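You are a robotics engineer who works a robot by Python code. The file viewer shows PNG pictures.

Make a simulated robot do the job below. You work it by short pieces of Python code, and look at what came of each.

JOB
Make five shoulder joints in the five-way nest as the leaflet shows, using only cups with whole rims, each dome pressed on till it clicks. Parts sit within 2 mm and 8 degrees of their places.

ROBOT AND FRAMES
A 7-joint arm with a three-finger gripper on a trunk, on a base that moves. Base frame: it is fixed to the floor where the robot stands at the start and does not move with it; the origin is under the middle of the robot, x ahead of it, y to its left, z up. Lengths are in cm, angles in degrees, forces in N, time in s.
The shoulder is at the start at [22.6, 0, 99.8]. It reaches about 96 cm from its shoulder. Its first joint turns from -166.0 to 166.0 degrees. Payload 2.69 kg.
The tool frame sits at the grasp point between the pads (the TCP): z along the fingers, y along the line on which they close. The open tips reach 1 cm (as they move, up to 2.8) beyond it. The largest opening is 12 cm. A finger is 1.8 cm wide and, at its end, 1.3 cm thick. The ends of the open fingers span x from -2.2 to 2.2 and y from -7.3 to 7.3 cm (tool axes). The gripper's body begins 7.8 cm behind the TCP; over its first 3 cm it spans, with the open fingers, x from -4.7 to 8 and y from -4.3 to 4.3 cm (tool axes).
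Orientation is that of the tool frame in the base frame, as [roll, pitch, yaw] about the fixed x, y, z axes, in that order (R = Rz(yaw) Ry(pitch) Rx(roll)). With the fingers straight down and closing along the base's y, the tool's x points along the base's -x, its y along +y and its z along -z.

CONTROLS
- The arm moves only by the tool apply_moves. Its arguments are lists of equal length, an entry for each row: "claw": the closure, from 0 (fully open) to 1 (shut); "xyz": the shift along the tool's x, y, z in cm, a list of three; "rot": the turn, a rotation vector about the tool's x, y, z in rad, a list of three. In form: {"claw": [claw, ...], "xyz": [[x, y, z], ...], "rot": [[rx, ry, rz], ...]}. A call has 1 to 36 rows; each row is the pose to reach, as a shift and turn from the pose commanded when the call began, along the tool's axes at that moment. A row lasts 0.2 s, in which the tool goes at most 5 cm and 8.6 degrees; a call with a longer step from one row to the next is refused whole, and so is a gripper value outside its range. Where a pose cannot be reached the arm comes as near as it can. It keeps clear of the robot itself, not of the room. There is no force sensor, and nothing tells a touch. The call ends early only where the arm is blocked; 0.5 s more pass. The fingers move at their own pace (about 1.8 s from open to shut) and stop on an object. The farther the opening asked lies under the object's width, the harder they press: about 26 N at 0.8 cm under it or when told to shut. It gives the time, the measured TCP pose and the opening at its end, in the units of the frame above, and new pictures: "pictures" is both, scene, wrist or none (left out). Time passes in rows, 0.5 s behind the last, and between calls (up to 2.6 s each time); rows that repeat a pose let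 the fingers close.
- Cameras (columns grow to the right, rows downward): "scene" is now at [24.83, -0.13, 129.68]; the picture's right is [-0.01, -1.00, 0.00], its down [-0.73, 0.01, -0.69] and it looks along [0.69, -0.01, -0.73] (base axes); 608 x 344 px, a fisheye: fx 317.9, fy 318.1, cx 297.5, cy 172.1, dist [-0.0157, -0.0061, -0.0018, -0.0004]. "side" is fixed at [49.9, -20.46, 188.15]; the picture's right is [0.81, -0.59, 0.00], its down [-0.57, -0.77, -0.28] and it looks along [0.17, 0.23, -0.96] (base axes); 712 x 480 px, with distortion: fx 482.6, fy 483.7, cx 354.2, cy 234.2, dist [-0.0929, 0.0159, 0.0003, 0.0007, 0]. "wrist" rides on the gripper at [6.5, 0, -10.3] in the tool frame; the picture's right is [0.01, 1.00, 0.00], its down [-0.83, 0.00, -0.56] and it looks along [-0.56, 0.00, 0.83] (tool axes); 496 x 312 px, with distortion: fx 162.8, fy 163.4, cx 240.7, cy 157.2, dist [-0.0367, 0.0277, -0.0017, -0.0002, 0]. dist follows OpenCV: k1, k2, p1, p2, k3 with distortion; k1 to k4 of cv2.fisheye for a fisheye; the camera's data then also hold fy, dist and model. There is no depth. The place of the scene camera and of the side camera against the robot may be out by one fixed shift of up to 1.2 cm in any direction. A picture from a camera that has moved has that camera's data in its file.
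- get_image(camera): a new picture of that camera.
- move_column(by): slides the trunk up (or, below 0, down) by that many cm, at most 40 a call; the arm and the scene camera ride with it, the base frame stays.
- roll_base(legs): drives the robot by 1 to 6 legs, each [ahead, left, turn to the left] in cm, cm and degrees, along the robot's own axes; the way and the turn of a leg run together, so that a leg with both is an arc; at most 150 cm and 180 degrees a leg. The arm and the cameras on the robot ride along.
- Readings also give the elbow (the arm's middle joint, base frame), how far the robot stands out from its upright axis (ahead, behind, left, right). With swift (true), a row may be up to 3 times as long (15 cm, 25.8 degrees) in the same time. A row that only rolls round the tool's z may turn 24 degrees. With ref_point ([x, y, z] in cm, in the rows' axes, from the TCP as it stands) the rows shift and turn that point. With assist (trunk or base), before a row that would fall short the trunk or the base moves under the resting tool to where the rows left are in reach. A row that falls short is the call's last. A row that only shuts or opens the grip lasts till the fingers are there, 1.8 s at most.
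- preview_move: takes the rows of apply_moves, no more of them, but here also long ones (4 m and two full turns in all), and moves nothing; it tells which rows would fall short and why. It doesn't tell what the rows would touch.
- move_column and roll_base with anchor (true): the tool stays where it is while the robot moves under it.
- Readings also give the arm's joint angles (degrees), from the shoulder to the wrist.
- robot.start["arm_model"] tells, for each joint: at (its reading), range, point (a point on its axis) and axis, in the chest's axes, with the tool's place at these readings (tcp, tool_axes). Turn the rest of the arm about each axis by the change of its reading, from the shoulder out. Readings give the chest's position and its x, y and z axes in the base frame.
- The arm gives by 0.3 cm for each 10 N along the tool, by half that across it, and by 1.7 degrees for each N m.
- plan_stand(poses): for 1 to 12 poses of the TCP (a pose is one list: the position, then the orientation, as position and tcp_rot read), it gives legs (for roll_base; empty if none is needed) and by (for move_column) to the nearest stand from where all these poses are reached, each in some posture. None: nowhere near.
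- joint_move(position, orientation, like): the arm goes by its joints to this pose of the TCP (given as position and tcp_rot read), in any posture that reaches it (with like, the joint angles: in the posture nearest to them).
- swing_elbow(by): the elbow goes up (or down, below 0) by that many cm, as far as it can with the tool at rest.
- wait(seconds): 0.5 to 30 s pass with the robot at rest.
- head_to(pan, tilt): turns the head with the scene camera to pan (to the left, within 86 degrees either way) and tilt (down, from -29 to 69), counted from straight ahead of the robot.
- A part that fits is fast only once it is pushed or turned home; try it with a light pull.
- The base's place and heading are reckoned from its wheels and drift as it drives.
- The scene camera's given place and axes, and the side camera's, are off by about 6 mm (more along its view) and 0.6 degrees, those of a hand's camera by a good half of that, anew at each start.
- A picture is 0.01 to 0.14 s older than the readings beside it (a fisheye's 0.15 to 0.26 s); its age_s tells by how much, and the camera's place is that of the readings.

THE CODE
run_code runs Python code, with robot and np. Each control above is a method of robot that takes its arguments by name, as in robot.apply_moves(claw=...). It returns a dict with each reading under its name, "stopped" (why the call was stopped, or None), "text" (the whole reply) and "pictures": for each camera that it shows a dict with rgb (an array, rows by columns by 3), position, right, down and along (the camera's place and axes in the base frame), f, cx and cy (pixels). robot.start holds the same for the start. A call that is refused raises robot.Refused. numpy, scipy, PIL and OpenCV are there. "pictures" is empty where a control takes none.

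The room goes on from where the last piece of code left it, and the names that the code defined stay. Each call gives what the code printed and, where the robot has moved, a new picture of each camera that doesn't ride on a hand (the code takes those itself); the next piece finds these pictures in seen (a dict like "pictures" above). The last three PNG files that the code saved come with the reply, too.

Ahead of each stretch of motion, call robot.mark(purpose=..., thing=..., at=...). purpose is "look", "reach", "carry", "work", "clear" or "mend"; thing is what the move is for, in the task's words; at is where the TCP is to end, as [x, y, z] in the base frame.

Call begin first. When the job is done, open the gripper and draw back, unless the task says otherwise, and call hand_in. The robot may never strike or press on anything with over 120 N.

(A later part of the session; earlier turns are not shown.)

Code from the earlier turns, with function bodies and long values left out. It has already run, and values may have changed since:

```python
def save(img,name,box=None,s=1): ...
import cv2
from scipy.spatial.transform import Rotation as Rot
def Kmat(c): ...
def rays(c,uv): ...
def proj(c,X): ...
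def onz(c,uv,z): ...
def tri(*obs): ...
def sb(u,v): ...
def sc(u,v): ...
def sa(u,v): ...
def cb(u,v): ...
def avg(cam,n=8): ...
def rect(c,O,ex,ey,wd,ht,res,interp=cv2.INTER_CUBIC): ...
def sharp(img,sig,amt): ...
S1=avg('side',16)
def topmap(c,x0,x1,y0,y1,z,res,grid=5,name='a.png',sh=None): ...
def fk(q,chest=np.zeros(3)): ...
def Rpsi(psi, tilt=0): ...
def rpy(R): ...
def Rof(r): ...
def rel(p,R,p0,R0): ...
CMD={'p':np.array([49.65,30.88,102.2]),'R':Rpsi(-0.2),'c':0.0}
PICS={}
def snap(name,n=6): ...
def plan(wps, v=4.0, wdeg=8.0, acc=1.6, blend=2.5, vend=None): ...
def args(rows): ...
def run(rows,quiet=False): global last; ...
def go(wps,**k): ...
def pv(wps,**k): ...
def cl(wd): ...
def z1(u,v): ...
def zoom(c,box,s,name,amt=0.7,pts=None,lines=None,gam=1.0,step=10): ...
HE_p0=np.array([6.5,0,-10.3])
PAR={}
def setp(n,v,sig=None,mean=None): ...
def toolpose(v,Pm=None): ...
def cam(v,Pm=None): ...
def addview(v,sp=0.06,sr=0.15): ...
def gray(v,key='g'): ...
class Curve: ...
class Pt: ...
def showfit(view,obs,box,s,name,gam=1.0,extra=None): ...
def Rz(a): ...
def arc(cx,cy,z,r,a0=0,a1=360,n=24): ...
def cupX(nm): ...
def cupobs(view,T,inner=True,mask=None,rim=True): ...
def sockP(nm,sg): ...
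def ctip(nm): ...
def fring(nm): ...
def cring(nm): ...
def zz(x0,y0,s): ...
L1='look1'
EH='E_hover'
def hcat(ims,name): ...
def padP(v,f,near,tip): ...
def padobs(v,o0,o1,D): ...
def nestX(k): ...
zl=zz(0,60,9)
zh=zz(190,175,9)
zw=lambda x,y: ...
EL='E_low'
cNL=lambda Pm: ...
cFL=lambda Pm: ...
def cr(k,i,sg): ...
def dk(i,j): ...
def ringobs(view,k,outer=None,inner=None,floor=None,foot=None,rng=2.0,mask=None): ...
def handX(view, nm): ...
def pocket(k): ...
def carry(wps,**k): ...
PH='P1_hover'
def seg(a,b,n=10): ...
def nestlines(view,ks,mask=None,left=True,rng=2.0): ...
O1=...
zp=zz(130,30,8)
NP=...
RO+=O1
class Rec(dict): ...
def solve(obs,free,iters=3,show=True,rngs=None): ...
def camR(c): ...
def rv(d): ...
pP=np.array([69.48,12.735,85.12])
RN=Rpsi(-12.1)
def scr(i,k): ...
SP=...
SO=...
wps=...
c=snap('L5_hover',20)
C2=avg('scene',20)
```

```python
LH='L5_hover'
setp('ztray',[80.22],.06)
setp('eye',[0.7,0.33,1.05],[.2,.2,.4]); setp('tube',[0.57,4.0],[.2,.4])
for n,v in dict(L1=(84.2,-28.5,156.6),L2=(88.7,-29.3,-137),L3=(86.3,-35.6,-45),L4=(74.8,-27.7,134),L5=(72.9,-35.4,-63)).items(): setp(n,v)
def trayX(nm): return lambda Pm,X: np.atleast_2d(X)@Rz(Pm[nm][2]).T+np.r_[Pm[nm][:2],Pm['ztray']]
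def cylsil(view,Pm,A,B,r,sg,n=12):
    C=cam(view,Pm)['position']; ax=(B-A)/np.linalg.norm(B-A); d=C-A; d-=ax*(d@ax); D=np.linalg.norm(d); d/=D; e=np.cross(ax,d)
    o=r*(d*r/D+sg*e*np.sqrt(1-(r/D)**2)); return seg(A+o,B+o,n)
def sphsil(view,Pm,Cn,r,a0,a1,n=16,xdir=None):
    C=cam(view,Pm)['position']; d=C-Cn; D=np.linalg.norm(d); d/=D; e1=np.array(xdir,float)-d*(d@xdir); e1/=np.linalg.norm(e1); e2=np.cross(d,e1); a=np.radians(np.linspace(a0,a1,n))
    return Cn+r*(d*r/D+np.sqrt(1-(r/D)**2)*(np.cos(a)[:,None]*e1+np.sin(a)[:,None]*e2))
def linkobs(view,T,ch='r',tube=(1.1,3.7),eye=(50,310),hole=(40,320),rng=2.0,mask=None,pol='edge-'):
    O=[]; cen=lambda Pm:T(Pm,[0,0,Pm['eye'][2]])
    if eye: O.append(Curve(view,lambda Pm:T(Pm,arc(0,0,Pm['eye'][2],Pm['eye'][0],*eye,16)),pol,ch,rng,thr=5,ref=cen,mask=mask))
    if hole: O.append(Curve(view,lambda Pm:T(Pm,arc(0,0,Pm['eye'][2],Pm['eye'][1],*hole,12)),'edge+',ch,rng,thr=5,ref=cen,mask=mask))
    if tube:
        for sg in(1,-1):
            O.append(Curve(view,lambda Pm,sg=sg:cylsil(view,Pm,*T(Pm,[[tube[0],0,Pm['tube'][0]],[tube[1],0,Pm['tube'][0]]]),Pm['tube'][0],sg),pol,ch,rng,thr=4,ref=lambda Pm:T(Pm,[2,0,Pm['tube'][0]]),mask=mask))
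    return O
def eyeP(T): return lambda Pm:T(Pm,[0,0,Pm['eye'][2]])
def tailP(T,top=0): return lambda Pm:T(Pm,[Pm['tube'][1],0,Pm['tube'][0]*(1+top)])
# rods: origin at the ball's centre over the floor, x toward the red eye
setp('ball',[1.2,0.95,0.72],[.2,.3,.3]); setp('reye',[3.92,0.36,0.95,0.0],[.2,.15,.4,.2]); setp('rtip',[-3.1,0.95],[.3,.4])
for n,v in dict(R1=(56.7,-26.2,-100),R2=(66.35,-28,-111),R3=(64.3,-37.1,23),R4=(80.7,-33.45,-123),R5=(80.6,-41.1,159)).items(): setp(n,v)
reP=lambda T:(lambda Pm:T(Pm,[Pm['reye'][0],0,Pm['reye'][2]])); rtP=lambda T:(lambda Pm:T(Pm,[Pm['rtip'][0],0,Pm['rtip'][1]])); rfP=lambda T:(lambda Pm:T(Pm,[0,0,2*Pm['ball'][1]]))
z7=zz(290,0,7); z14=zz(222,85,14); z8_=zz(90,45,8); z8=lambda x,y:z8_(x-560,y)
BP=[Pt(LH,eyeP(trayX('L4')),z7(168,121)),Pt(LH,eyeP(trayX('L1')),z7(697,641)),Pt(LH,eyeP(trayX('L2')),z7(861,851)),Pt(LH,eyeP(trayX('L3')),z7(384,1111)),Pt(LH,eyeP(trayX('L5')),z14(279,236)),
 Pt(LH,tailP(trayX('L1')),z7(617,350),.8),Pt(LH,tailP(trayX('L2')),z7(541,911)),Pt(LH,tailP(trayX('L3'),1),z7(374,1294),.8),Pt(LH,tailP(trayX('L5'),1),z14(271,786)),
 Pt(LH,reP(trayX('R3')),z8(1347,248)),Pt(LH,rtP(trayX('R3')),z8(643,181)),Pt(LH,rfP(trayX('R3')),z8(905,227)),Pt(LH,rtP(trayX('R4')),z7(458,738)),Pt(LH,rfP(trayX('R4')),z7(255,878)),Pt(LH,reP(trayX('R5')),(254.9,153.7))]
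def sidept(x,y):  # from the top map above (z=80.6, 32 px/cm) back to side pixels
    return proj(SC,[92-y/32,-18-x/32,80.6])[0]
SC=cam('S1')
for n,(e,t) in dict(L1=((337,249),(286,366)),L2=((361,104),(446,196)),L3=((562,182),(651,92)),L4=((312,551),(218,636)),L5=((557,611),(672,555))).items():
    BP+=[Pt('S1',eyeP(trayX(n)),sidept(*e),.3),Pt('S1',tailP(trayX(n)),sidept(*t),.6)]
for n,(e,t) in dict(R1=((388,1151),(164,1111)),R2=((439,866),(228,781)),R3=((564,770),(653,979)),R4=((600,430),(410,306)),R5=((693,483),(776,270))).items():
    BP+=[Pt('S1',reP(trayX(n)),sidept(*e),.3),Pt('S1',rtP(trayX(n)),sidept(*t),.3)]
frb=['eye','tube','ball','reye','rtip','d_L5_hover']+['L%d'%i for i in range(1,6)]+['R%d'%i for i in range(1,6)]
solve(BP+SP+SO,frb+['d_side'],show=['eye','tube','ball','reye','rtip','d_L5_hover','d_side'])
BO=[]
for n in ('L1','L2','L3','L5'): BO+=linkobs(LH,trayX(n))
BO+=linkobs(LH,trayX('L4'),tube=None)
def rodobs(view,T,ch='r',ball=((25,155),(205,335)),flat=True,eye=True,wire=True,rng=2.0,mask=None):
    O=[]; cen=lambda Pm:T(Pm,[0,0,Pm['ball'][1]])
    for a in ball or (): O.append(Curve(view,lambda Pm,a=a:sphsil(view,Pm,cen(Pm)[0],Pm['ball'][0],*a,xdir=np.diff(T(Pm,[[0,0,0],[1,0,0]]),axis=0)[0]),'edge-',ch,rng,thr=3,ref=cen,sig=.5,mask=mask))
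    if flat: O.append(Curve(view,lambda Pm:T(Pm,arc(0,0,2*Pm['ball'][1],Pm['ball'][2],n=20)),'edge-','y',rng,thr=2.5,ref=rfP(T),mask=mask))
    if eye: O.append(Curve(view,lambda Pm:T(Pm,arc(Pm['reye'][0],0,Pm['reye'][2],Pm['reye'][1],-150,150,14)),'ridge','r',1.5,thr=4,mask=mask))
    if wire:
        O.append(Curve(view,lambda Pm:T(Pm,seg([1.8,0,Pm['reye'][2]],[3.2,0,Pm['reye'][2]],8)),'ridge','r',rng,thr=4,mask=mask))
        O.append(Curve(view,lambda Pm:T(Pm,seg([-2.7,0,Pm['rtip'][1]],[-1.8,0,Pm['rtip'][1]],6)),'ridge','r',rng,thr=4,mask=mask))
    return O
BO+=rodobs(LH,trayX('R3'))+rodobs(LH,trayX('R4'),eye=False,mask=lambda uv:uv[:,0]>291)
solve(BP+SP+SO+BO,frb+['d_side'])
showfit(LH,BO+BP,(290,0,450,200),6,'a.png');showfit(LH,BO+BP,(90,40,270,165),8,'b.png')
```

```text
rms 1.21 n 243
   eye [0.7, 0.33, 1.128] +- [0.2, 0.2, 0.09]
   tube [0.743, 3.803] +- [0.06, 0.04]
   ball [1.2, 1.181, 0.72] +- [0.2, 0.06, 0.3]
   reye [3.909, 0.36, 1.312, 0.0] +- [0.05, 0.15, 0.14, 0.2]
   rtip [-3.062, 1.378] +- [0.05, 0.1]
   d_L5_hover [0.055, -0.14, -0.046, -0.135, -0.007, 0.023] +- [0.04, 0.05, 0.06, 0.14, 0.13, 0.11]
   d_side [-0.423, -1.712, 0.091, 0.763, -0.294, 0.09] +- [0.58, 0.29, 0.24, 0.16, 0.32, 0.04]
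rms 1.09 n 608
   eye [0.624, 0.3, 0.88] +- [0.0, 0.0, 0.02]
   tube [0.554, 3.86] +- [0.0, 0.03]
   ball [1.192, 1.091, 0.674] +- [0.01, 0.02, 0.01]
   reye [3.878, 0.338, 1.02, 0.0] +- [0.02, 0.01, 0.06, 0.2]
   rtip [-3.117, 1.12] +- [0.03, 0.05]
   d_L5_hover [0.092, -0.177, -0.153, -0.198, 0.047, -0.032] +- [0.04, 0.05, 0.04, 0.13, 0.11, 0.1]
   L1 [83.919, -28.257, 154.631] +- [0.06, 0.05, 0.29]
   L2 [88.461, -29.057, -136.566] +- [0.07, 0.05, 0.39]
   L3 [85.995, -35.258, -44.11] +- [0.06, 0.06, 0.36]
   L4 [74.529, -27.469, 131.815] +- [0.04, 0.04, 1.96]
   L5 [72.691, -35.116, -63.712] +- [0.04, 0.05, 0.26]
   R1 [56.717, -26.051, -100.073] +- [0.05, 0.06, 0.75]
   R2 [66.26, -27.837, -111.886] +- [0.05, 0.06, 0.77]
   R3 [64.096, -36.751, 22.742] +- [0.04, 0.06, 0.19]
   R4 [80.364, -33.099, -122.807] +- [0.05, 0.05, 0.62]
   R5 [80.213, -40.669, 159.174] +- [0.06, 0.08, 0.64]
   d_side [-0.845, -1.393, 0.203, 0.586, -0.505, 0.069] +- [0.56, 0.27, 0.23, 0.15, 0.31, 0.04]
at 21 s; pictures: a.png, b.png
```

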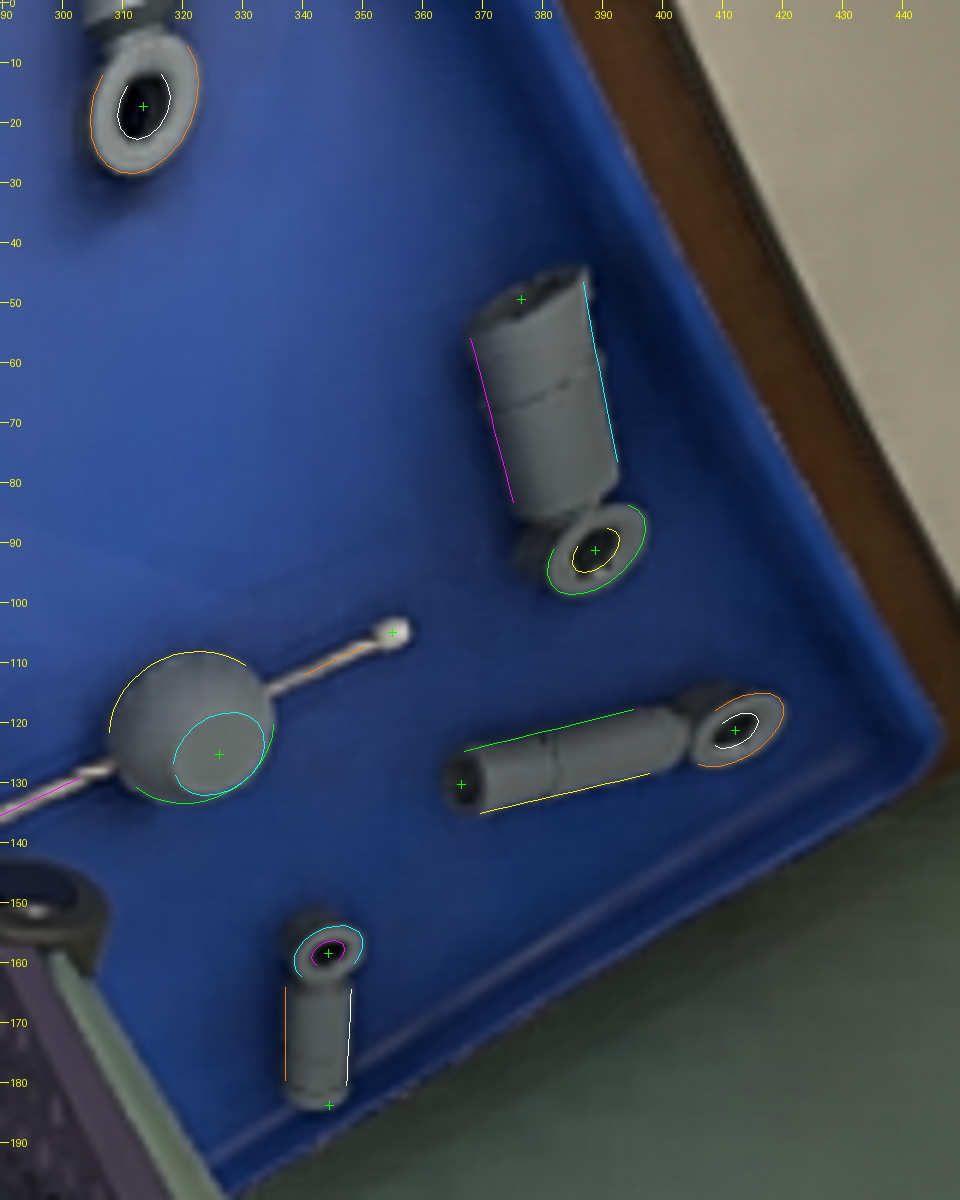

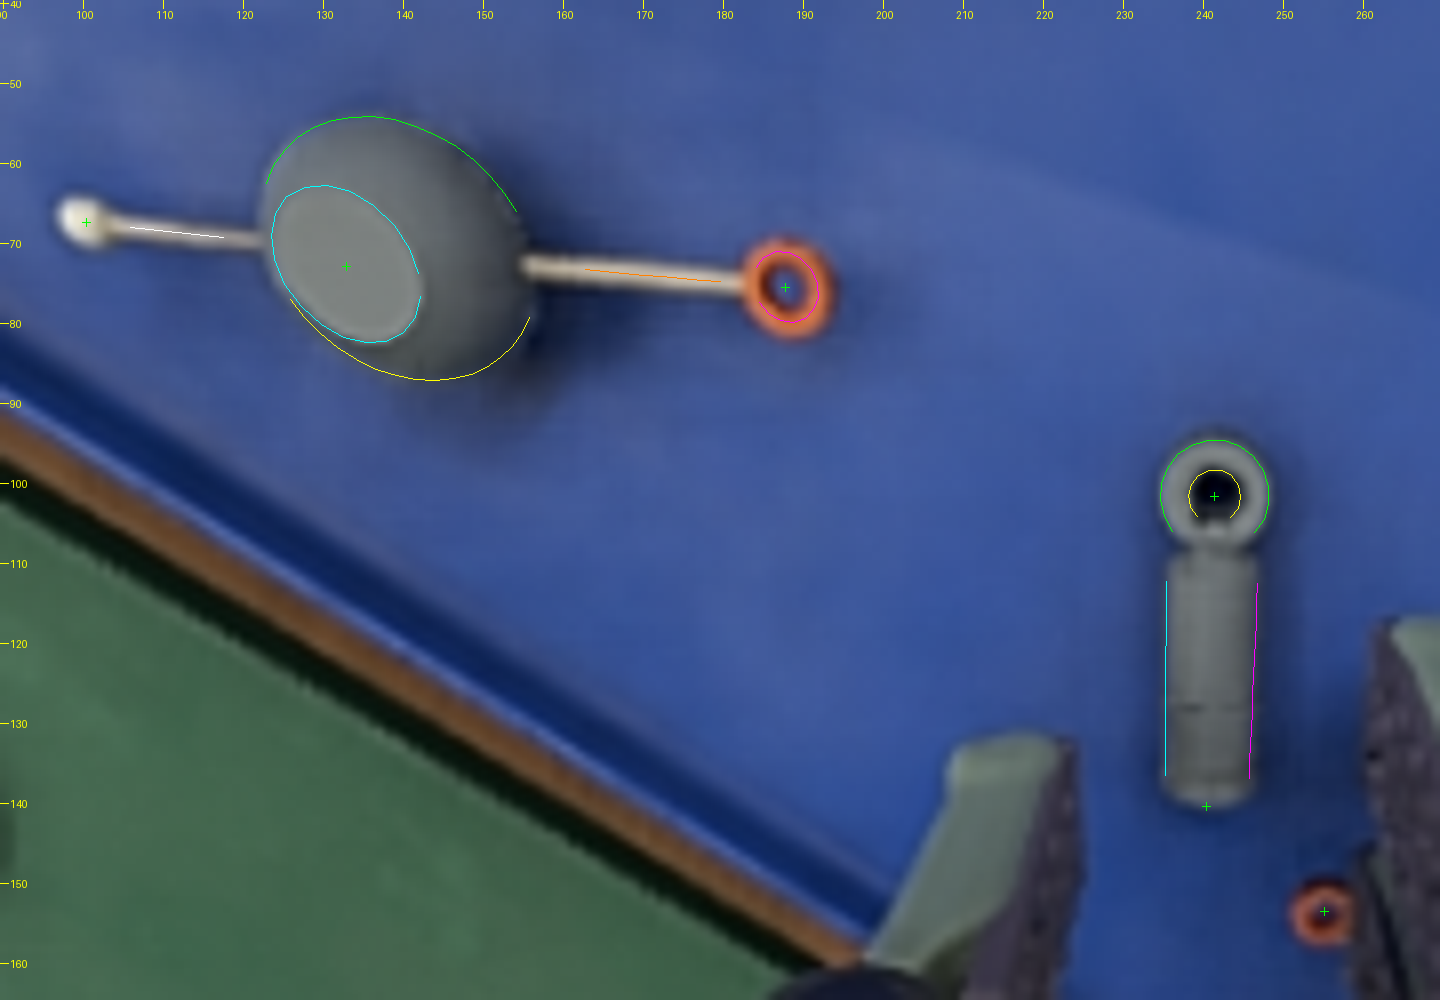

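```python
def zt(wd): return -3.64+np.sqrt(6.484**2-(wd/2-1.447)**2)
def hd(a): return np.array([np.cos(np.radians(a)),np.sin(np.radians(a)),0])
def tocmd(view,p,psi):
    d=PAR['d_'+view]; return np.asarray(p)-d[:3], Rpsi(psi-d[5])
T=trayX('L5'); g=T(PAR,[2.3,0,0.22+2.82])[0]; pg,Rg=tocmd(LH,g,PAR['L5'][2]); print(pg)
run(plan([(pg+[0,0,1.2],Rg,cl(2.6)),(pg,Rg,cl(2.6))],v=1.5,acc=0.6,blend=.5))
c=snap('L5_down',10); addview('L5_down',.15,.2)
run([(pg,Rg,cl(0.4))])
c=snap('L5_grip',10); addview('L5_grip',.15,.2)
hcat([zoom(PICS[v],(200,95,290,185),8,None,gam=.8) for v in('L5_down','L5_grip')],'a.png')
```

```text
[ 73.62 -37.    83.41]
t 22.2 n 5 cmd [ 73.62 -37.    83.41] err [0.08 0.01 0.02] rerr [ 0.13 -0.04  0.38] w 2.59 
  q [89.3, 94.8, -84.8, 88.1, -85.2, 95.3, -117.6] elbow [37.84, -33.01, 103.09] chest [24.04, 2.93, 99.94]
t 23.2 n 1 cmd [ 73.62 -37.    83.41] err [0.09 0.01 0.01] rerr [-0.    0.   -0.22] w 1.22 
  q [89.3, 94.8, -84.8, 88.1, -85.2, 95.3, -117.1] elbow [37.84, -33.01, 103.09] chest [24.05, 2.94, 99.93]
at 23 s; pictures: scene, side, a.png
```

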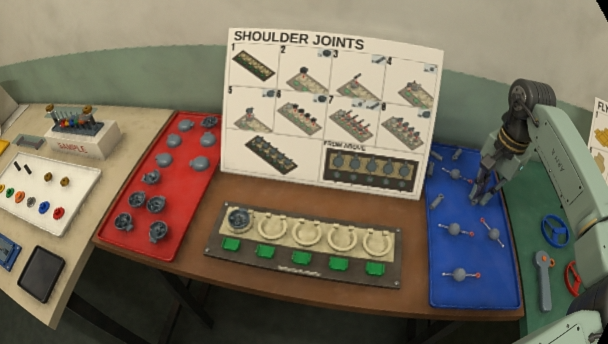

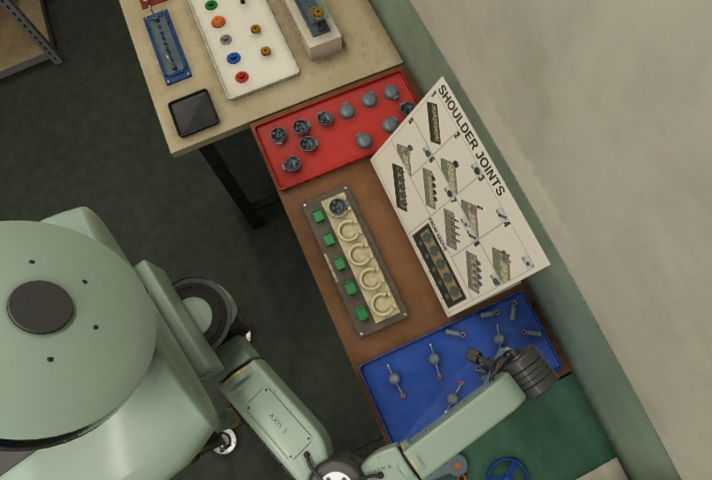

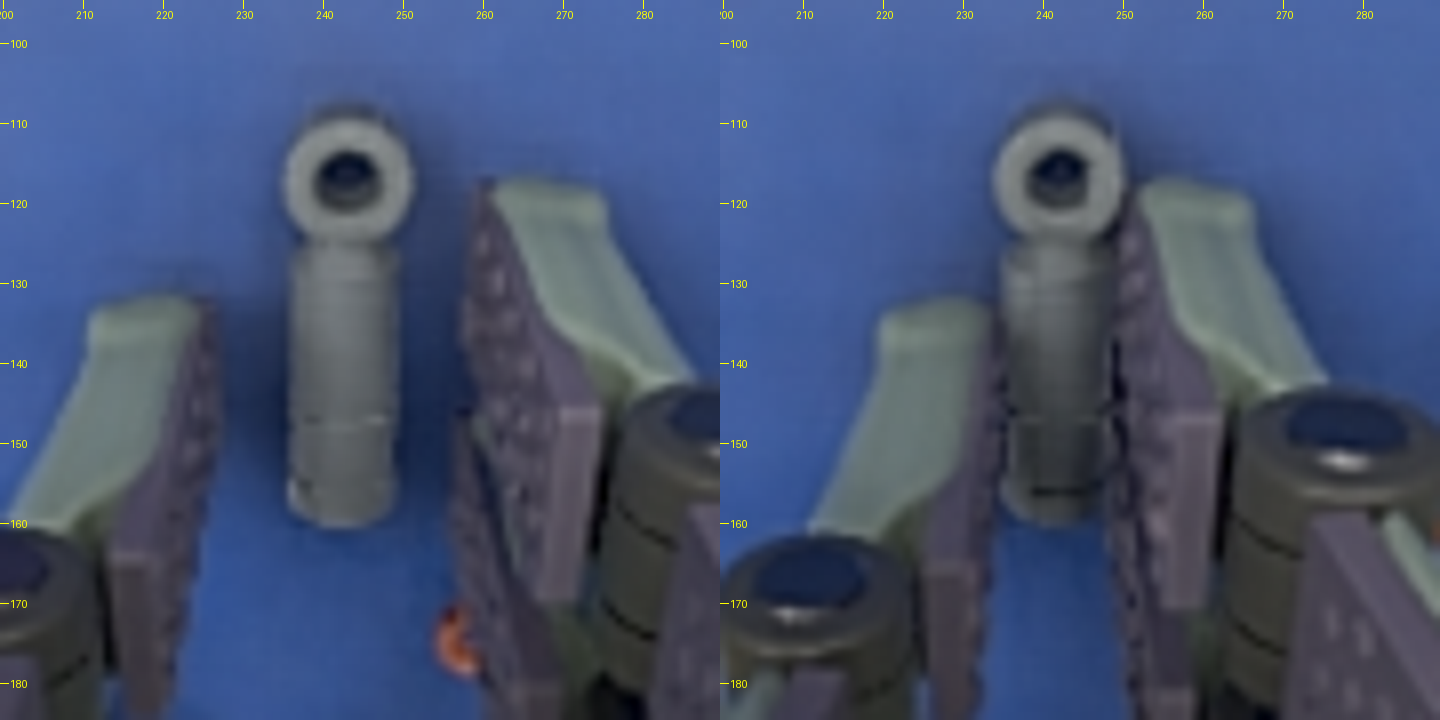

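```python
class Blob:
    def __init__(s,view,fn,ch='g',rng=1.6,sig=0.35,sm=1.0,thr=2,sign=1): s.__dict__.update(locals())
    def measure(s,Pm=None,rng=None):
        Pm=Pm or PAR; uv=proj(cam(s.view,Pm),s.fn(Pm))[0]; im=gray(s.view,s.ch); x0,y0=int(round(uv[0]))-8,int(round(uv[1]))-8
        s.good=False; s.uv=uv
        if x0<0 or y0<0 or x0+17>im.shape[1] or y0+17>im.shape[0]: return
        pa=cv2.resize(im[y0:y0+17,x0:x0+17],None,fx=10,fy=10,interpolation=cv2.INTER_CUBIC)
        from scipy.ndimage import gaussian_laplace
        L=-s.sign*gaussian_laplace(pa,s.sm*10,mode='nearest')*100
        yy,xx=np.mgrid[:170,:170]; U=x0+(xx+.5)/10-.5; V=y0+(yy+.5)/10-.5; d=np.hypot(U-uv[0],V-uv[1]); L[d>s.rng]=-1e9
        i=np.unravel_index(L.argmax(),L.shape); s.uv=np.array([U[i],V[i]]); s.good=L[i]>s.thr and d[i]<s.rng-.15
    def res(s,Pm,c):
        r=(proj(c,s.fn(Pm))-s.uv).ravel()/s.sig
        return r if s.good else r[:0]
def showfit(view,obs,box,s,name,gam=1.0,extra=None):
    c=cam(view); L=[proj(c,o.fn(PAR)) for o in obs if o.view==view and isinstance(o,Curve)]
    pts=[p for o in obs if o.view==view and not isinstance(o,Curve) for p in proj(c,o.fn(PAR))]
    if extra: L+=[proj(c,e) for e in extra]
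    return zoom(c,box,s,name,pts=pts,lines=L,gam=gam)
setp('pins',[0.18,0.48,-1.065,0.42,-0.31,1.21,0.25],.2); setp('rimio',[2.0,1.81],.1)
def pinobs(view,T,which='cfab',**k):
    F={'c':lambda Pm:T(Pm,[Pm['pins'][0],0,Pm['pins'][1]]),'f':lambda Pm:T(Pm,[Pm['pins'][2],0,Pm['pins'][3]]),
       'a':lambda Pm:T(Pm,[Pm['pins'][4],Pm['pins'][5],Pm['pins'][6]]),'b':lambda Pm:T(Pm,[Pm['pins'][4],-Pm['pins'][5],Pm['pins'][6]])}
    return [Blob(view,F[w],sm=1.3 if w=='c' else 1.0,**k) for w in which]
def rimobs(view,T,out=((35,100),(260,325)),inn=((35,160),(200,325)),ch='g',och='g',opol='edge-',mask=None,rng=1.2,sig=.35):
    cen=lambda Pm:T(Pm,[0,0,0]); O=[]
    for a in out or (): O.append(Curve(view,lambda Pm,a=a:T(Pm,arc(0,0,0,Pm['rimio'][0],*a,14)),opol,och,rng,thr=4,ref=cen,mask=mask,sig=sig))
    for a in inn or (): O.append(Curve(view,lambda Pm,a=a:T(Pm,arc(0,0,0,Pm['rimio'][1],*a,18)),'edge+',ch,rng,thr=4,ref=cen,mask=mask,sig=sig))
    return O
PO=[]
for v in (EH,EL,'E_grip'):
    for n in 'BCD': PO+=pinobs(v,cupX('cup'+n),'cf')+rimobs(v,cupX('cup'+n),out=((35,160),(200,325)))
for n in 'CD': PO+=pinobs(PH,cupX('cup'+n),'cf',rng=2.5)
PO+=pinobs(EL,cupX('cupE'),'cf')+rimobs(EL,cupX('cupE'))
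solve(PO,['pins','rimio'])
showfit(EL,PO,(10,20,270,170),6,'a.png')
LD='L5_down'
BD=[]
for n in ('L1','L2','L3','L5'): BD+=linkobs(LD,trayX(n),rng=3)
BD+=rodobs(LD,trayX('R3'),rng=3)+rodobs(LD,trayX('R4'),eye=False,mask=lambda uv:uv[:,0]>305,rng=3)
solve(BD,['d_L5_down'],show=False)
for o in BD: o.rng=min(o.rng,2)
solve(BP+SP+SO+BO+BD,frb+['d_side','d_L5_down'],show=['eye','tube','ball','reye','rtip','d_L5_hover','d_L5_down','L5'])
showfit(LD,BD,(50,30,480,220),3,'b.png')
```

```text
rms 0.74 n 655
   pins [0.169, 0.528, -1.08, 0.451, -0.31, 1.21, 0.25] +- [0.01, 0.02, 0.01, 0.02, 0.2, 0.2, 0.2]
   rimio [2.014, 1.818] +- [0.0, 0.0]
rms 1.16 n 945
   eye [0.627, 0.301, 0.866] +- [0.0, 0.0, 0.01]
   tube [0.551, 3.866] +- [0.0, 0.03]
   ball [1.191, 1.055, 0.68] +- [0.0, 0.01, 0.0]
   reye [3.908, 0.336, 0.952, 0.0] +- [0.02, 0.01, 0.04, 0.2]
   rtip [-3.114, 1.047] +- [0.03, 0.03]
   d_L5_hover [0.083, -0.162, -0.16, -0.148, 0.054, -0.104] +- [0.04, 0.04, 0.04, 0.11, 0.1, 0.09]
   d_L5_down [0.104, -0.282, -0.302, -0.168, -0.106, 0.143] +- [0.04, 0.04, 0.03, 0.1, 0.08, 0.09]
   L5 [72.681, -35.09, -63.615] +- [0.04, 0.05, 0.18]
at 23 s; pictures: a.png, b.png
```

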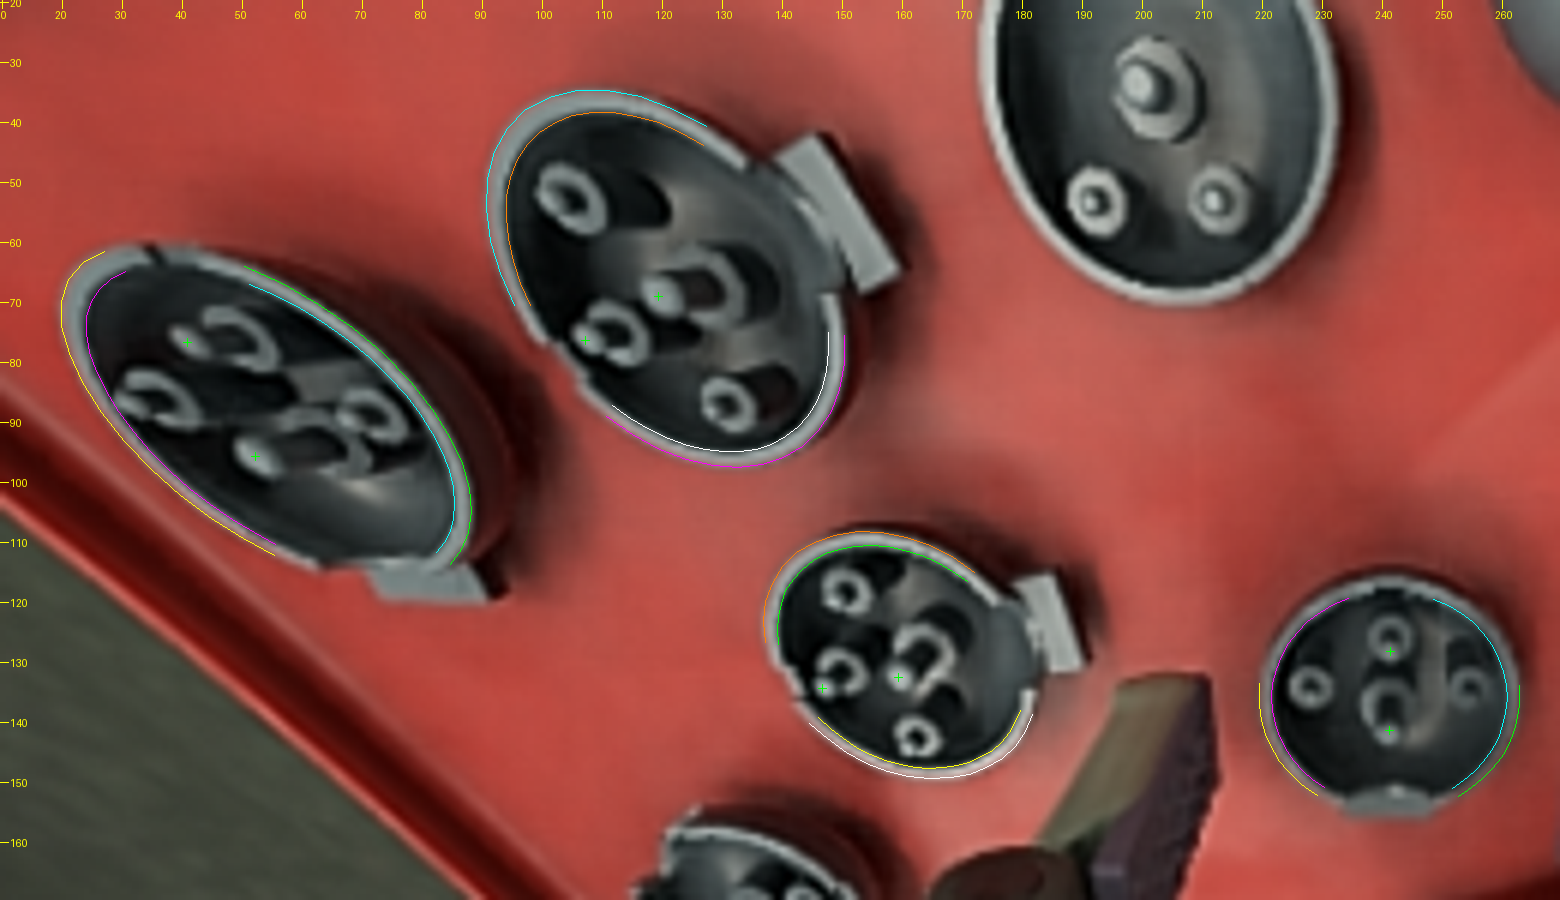

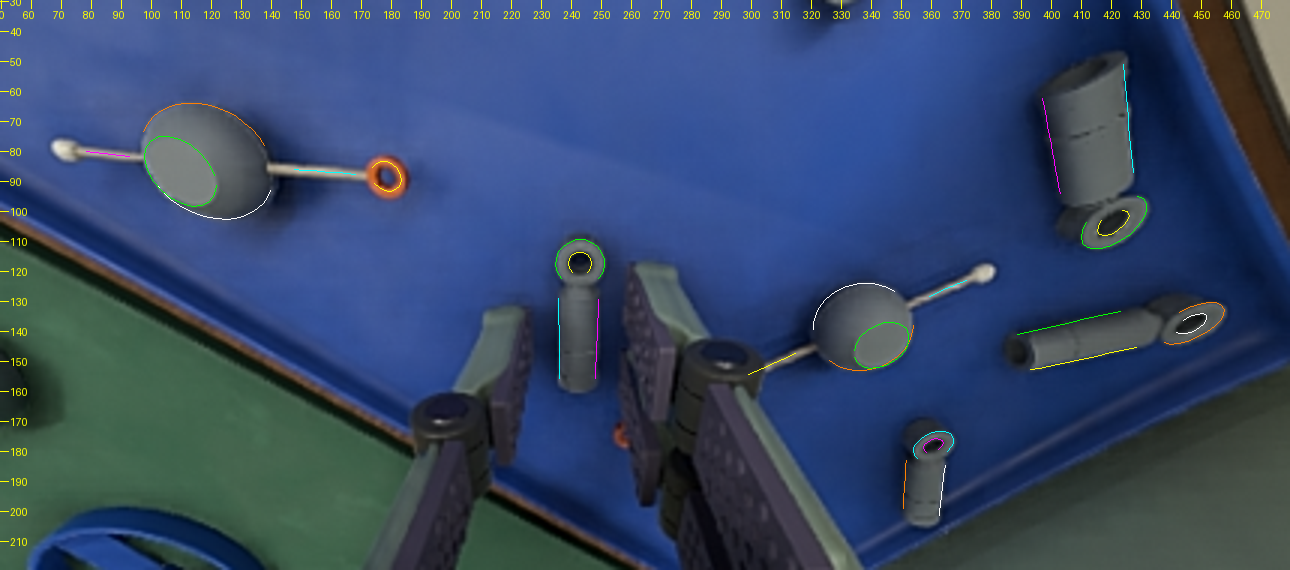

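```python
for k,c in PICS.items():
    if 'cmd_p' not in c: continue
    p,R,_=fk(c['q'],np.array([24.1,2.97,c['chest'][2]])); 
    campred=c['cmd_p']+c['cmd_R']@HE_p0
    print('%-9s'%k,'vis',PAR['d_'+k],'fk',p-c['cmd_p'],np.degrees(Rot.from_matrix(R@c['cmd_R'].T).as_rotvec()),'meas',c['meas_p']-c['cmd_p'],'cam',c['position']-campred,c['chest'][2])
```

```text
start2    vis [0. 0. 0. 0. 0. 0.] fk [-0.12  0.09  0.02] [ 0.04 -0.14  0.24] meas [-0.1  -0.01 -0.11] cam [-0.19 -0.12  0.03] 99.83
look1     vis [-0.01  0.03 -0.11  0.12 -0.05 -0.2 ] fk [-0.11  0.22  0.02] [0.24 0.01 0.  ] meas [-0.01  0.05 -0.13] cam [-0.17 -0.1  -0.05] 100.17
E_hover   vis [ 0.01  0.07  0.05 -0.11  0.12  0.17] fk [-0.08  0.27  0.06] [0.05 0.11 0.38] meas [-0.07  0.1   0.07] cam [ 0.02 -0.03  0.02] 99.72
E_low     vis [ 0.02 -0.01  0.02 -0.09  0.12 -0.12] fk [-0.11  0.17  0.05] [-0.05  0.12  0.16] meas [-0.07  0.03 -0.01] cam [ 0.02 -0.11  0.04] 99.72
E_grip    vis [-0.03 -0.03  0.08  0.08  0.02  0.17] fk [-0.14  0.14  0.14] [-0.01  0.09  0.41] meas [-0.12 -0.03  0.11] cam [-0.23 -0.08  0.05] 99.72
P1_hover  vis [ 0.02 -0.03 -0.03 -0.04 -0.1  -0.06] fk [-0.05  0.28 -0.02] [ 0.1  -0.08  0.08] meas [-0.1   0.23  0.12] cam [-0.06  0.05  0.07] 99.71
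P1_down   vis [0. 0. 0. 0. 0. 0.] fk [-0.02  0.26  0.01] [ 0.05 -0.22 -0.04] meas [-0.03  0.11 -0.08] cam [-0.2  -0.04  0.02] 99.71
P1_open   vis [0. 0. 0. 0. 0. 0.] fk [-0.06  0.26  0.01] [ 0.07 -0.12  0.07] meas [-0.02  0.11 -0.09] cam [-0.19 -0.04  0.02] 99.71
L5_hover  vis [ 0.08 -0.16 -0.16 -0.15  0.05 -0.1 ] fk [0.13 0.32 0.1 ] [0.08 0.05 0.28] meas [ 0.01  0.23 -0.11] cam [-0.1   0.09 -0.01] 99.93
L5_down   vis [ 0.1  -0.28 -0.3  -0.17 -0.11  0.14] fk [ 0.22  0.24 -0.05] [ 0.15 -0.05  0.53] meas [0.08 0.01 0.02] cam [ 0.03 -0.05  0.06] 99.94
L5_grip   vis [0. 0. 0. 0. 0. 0.] fk [ 0.22  0.24 -0.06] [ 0.15 -0.05  0.03] meas [0.09 0.01 0.01] cam [ 0.05 -0.02 -0.08] 99.93
at 23 s; pictures: none, as the robot has not moved
```

```python
LG='L5_grip'
PAR['d_L5_grip']=PAR['d_L5_down']+[0,0,0,0,0,-.5]
setp('hL',[-2.3,0,-2.89,0,0,0],[1,1,.04,8,1.5,8])
OL=linkobs(LG,handX(LG,'hL'),eye=(100,330),tube=None)+[Pt(LG,tailP(handX(LG,'hL'),1),(241.6,160.1),.6)]
solve(OL,['hL'])
def seatX(k):
    def T(Pm,X):
        h=Pm['seat%d'%k]; return nestX(k)(Pm,np.atleast_2d(X)@(Rz(h[5])@rv([h[3],h[4],0])).T+h[:3]+[0,0,Pm['floor'][1]+Pm['hcup'][0]])
    return T
setp('hcup',[1.7],.1)
for k in range(5): setp('seat%d'%k,np.zeros(6),[.1,.1,.02,.7,.7,3])
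def cradobs(view,k,rng=2.0,mask=None):
    T=nestX(k);O=[]; cen=lambda Pm:T(Pm,[-5,0,Pm['crad'][3]])
    cC=T(PAR,[-5,0,0])[0]; yc=(Rz(PAR['nest'][2]).T@(cam(view)['position']-cC))[1]
    for sg in(1,-1):
        if sg*yc<1.2: O.append(Curve(view,lambda Pm,sg=sg:T(Pm,seg([-5.65,sg*Pm['crad2'][0],Pm['crad'][3]],[-4.35,sg*Pm['crad2'][0],Pm['crad'][3]],8)),'edge-','g',rng,thr=6,ref=cen,mask=mask))
    O.append(Curve(view,lambda Pm:T(Pm,seg([Pm['crad2'][1],-0.9,Pm['crad2'][2]],[Pm['crad2'][1],0.9,Pm['crad2'][2]],8)),'edge-','g',rng,thr=6,ref=cen,mask=mask))
    return O
setp('crad2',[1.5,-3.9,81.9],[.1,.3,.3])
PO1='P1_open'
fm=lambda uv:~(((uv[:,0]>170)&(uv[:,0]<215)&(uv[:,1]>128))|((uv[:,0]>268)&(uv[:,1]>114)))
O2=ringobs(PO1,0,(110,250),None)+ringobs(PO1,1,(130,300),(130,300),(150,290),mask=fm)+ringobs(PO1,2,(45,310),(150,300),(190,300),(60,160))+ringobs(PO1,3,(45,310),(180,300),(200,300),(60,160))+nestlines(PO1,(3,-17))
O3=[]
for v in (PO1,PH):
    for k in range(3): O3+=cradobs(v,k)
def bossobs(view,T,which='abf',**k):
    O=[]
    for sg,w in((1,'a'),(-1,'b')):
        if w in which: O.append(Curve(view,lambda Pm,sg=sg:T(Pm,arc(Pm['sock'][0],sg*Pm['sock'][1],Pm['sock'][2],Pm['sock'][3],n=10)),rng=1.2,thr=3,sig=.5,**k))
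    if 'f' in which: O.append(Curve(view,lambda Pm:T(Pm,arc(Pm['fboss'][0],0,Pm['fboss'][1],Pm['fboss'][2],n=10)),rng=1.2,sig=.5,thr=3,**k))
    return O
O4=rimobs(PO1,seatX(0),out=((35,100),(260,325)),och='yb',opol='edge+',ch='b')+pinobs(PO1,seatX(0),'cf')+bossobs(PO1,seatX(0))
solve(O2+O3+O4+O1+NP+RO,['d_P1_open','d_P1_hover','crad2','seat0','hcup'])
hcat([showfit(LG,OL,(220,95,270,170),10,None,gam=.8),showfit(PO1,O2+O3+O4,(140,50,290,175),7,None,gam=.8)],'a.png')
```

```text
rms 0.53 n 30
   hL [-2.464, -0.028, -2.898, 0.987, 0.484, 0.594] +- [0.02, 0.06, 0.04, 3.96, 1.04, 0.82]
rms 0.84 n 1349
   d_P1_open [0.0, -0.058, -0.028, -0.089, -0.328, -0.175] +- [0.01, 0.01, 0.01, 0.04, 0.09, 0.02]
   d_P1_hover [0.006, -0.027, -0.024, -0.078, -0.315, -0.084] +- [0.01, 0.0, 0.01, 0.03, 0.09, 0.02]
   crad2 [1.488, -4.0, 81.925] +- [0.0, 0.04, 0.21]
   seat0 [-0.018, -0.039, -0.004, 0.29, -0.14, -0.521] +- [0.02, 0.01, 0.02, 0.42, 0.51, 0.59]
   hcup [1.606] +- [0.04]
at 23 s; pictures: a.png
```

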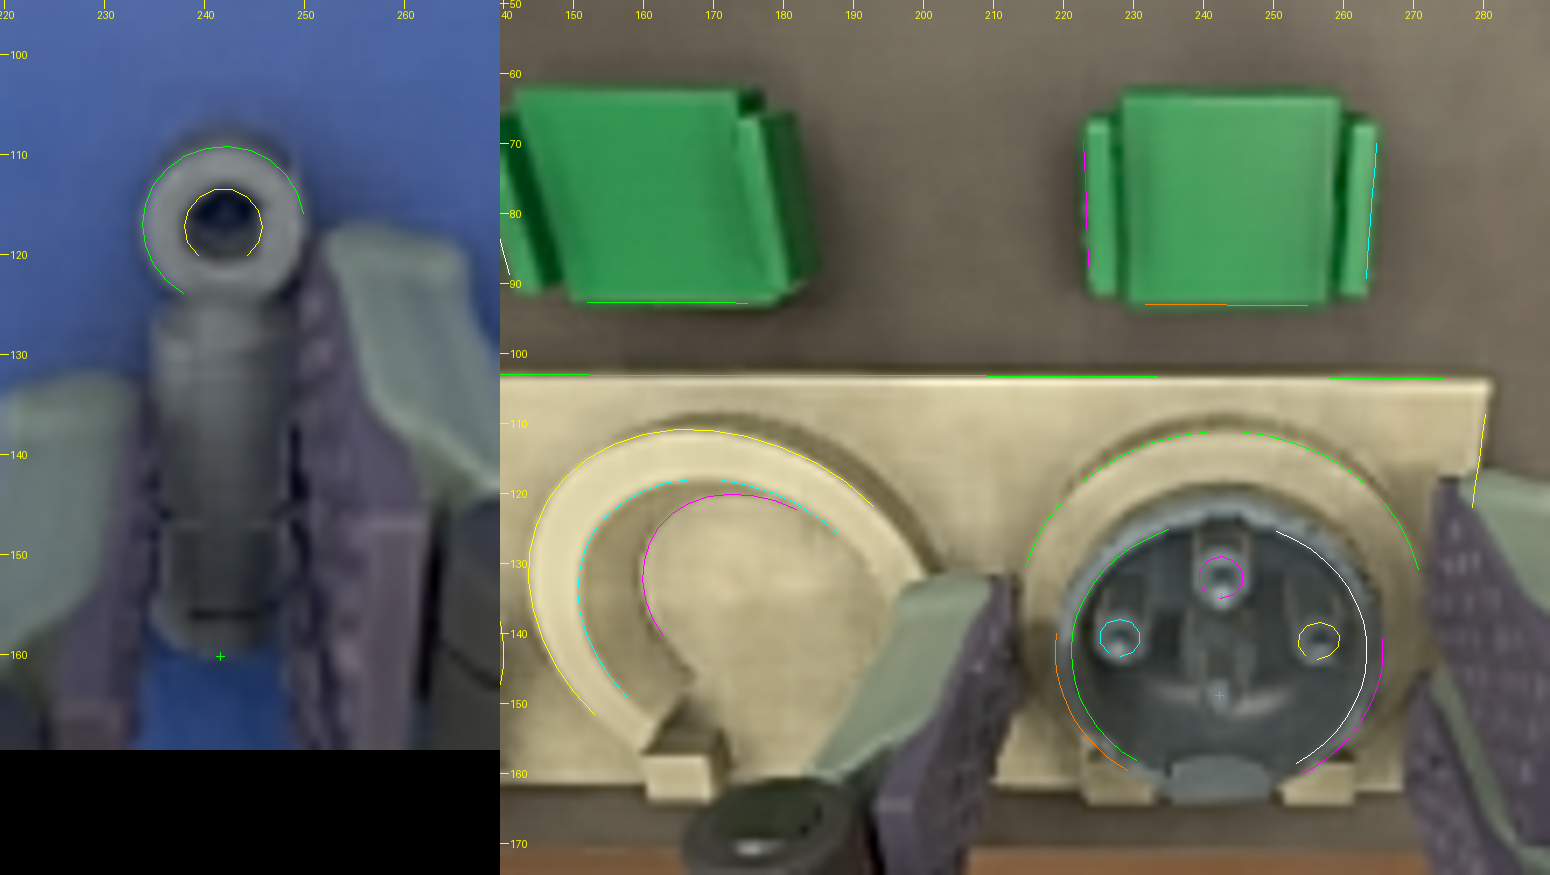

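```python
def zrimN(): return PAR['floor'][1]+PAR['hcup'][0]
def linktarget(k,h='hL'):
    pin=seatX(k)(PAR,[0.175,0,0])[0]; hh=PAR[h]; psi=PAR['nest'][2]-hh[5]
    e=(Rz(hh[5])@rv([hh[3],hh[4],0]))@np.array([0,0,0.4])+hh[:3]
    return pin-Rz(psi)@np.array([e[0],e[1],0]),psi
q,psi=linktarget(0); print(q,psi)
robot.mark(purpose='carry',thing='link onto the centre pin of cup 1',at=[float(q[0]),float(q[1]),85.8])
cg=CMD['c']; p=CMD['p']
go([([p[0],p[1],88],CMD['R'],cg),([69,-20,88.7],Rpsi(-45),cg),([q[0],q[1],88.7],Rpsi(psi),cg),([q[0],q[1],86.5],Rpsi(psi),cg)],v=4.6,vend=0.9)
c=snap('K1_a',12); addview('K1_a',.15,.25); zoom(c,(170,50,310,190),9,'a.png',gam=.8)
```

```text
[72.06 12.16 82.9 ] -12.717225038594611
t 26.9 n 17 cmd [72.06 12.16 86.5 ] err [0.07 0.12 0.07] rerr [ 0.03 -0.31  0.02] w 1.22 
  q [49.8, 103.1, -80.2, 123.5, -73.9, 90.8, -92.5] elbow [59.08, -21.79, 108.7] chest [24.05, 2.94, 99.94]
at 27 s; pictures: scene, side, a.png
```

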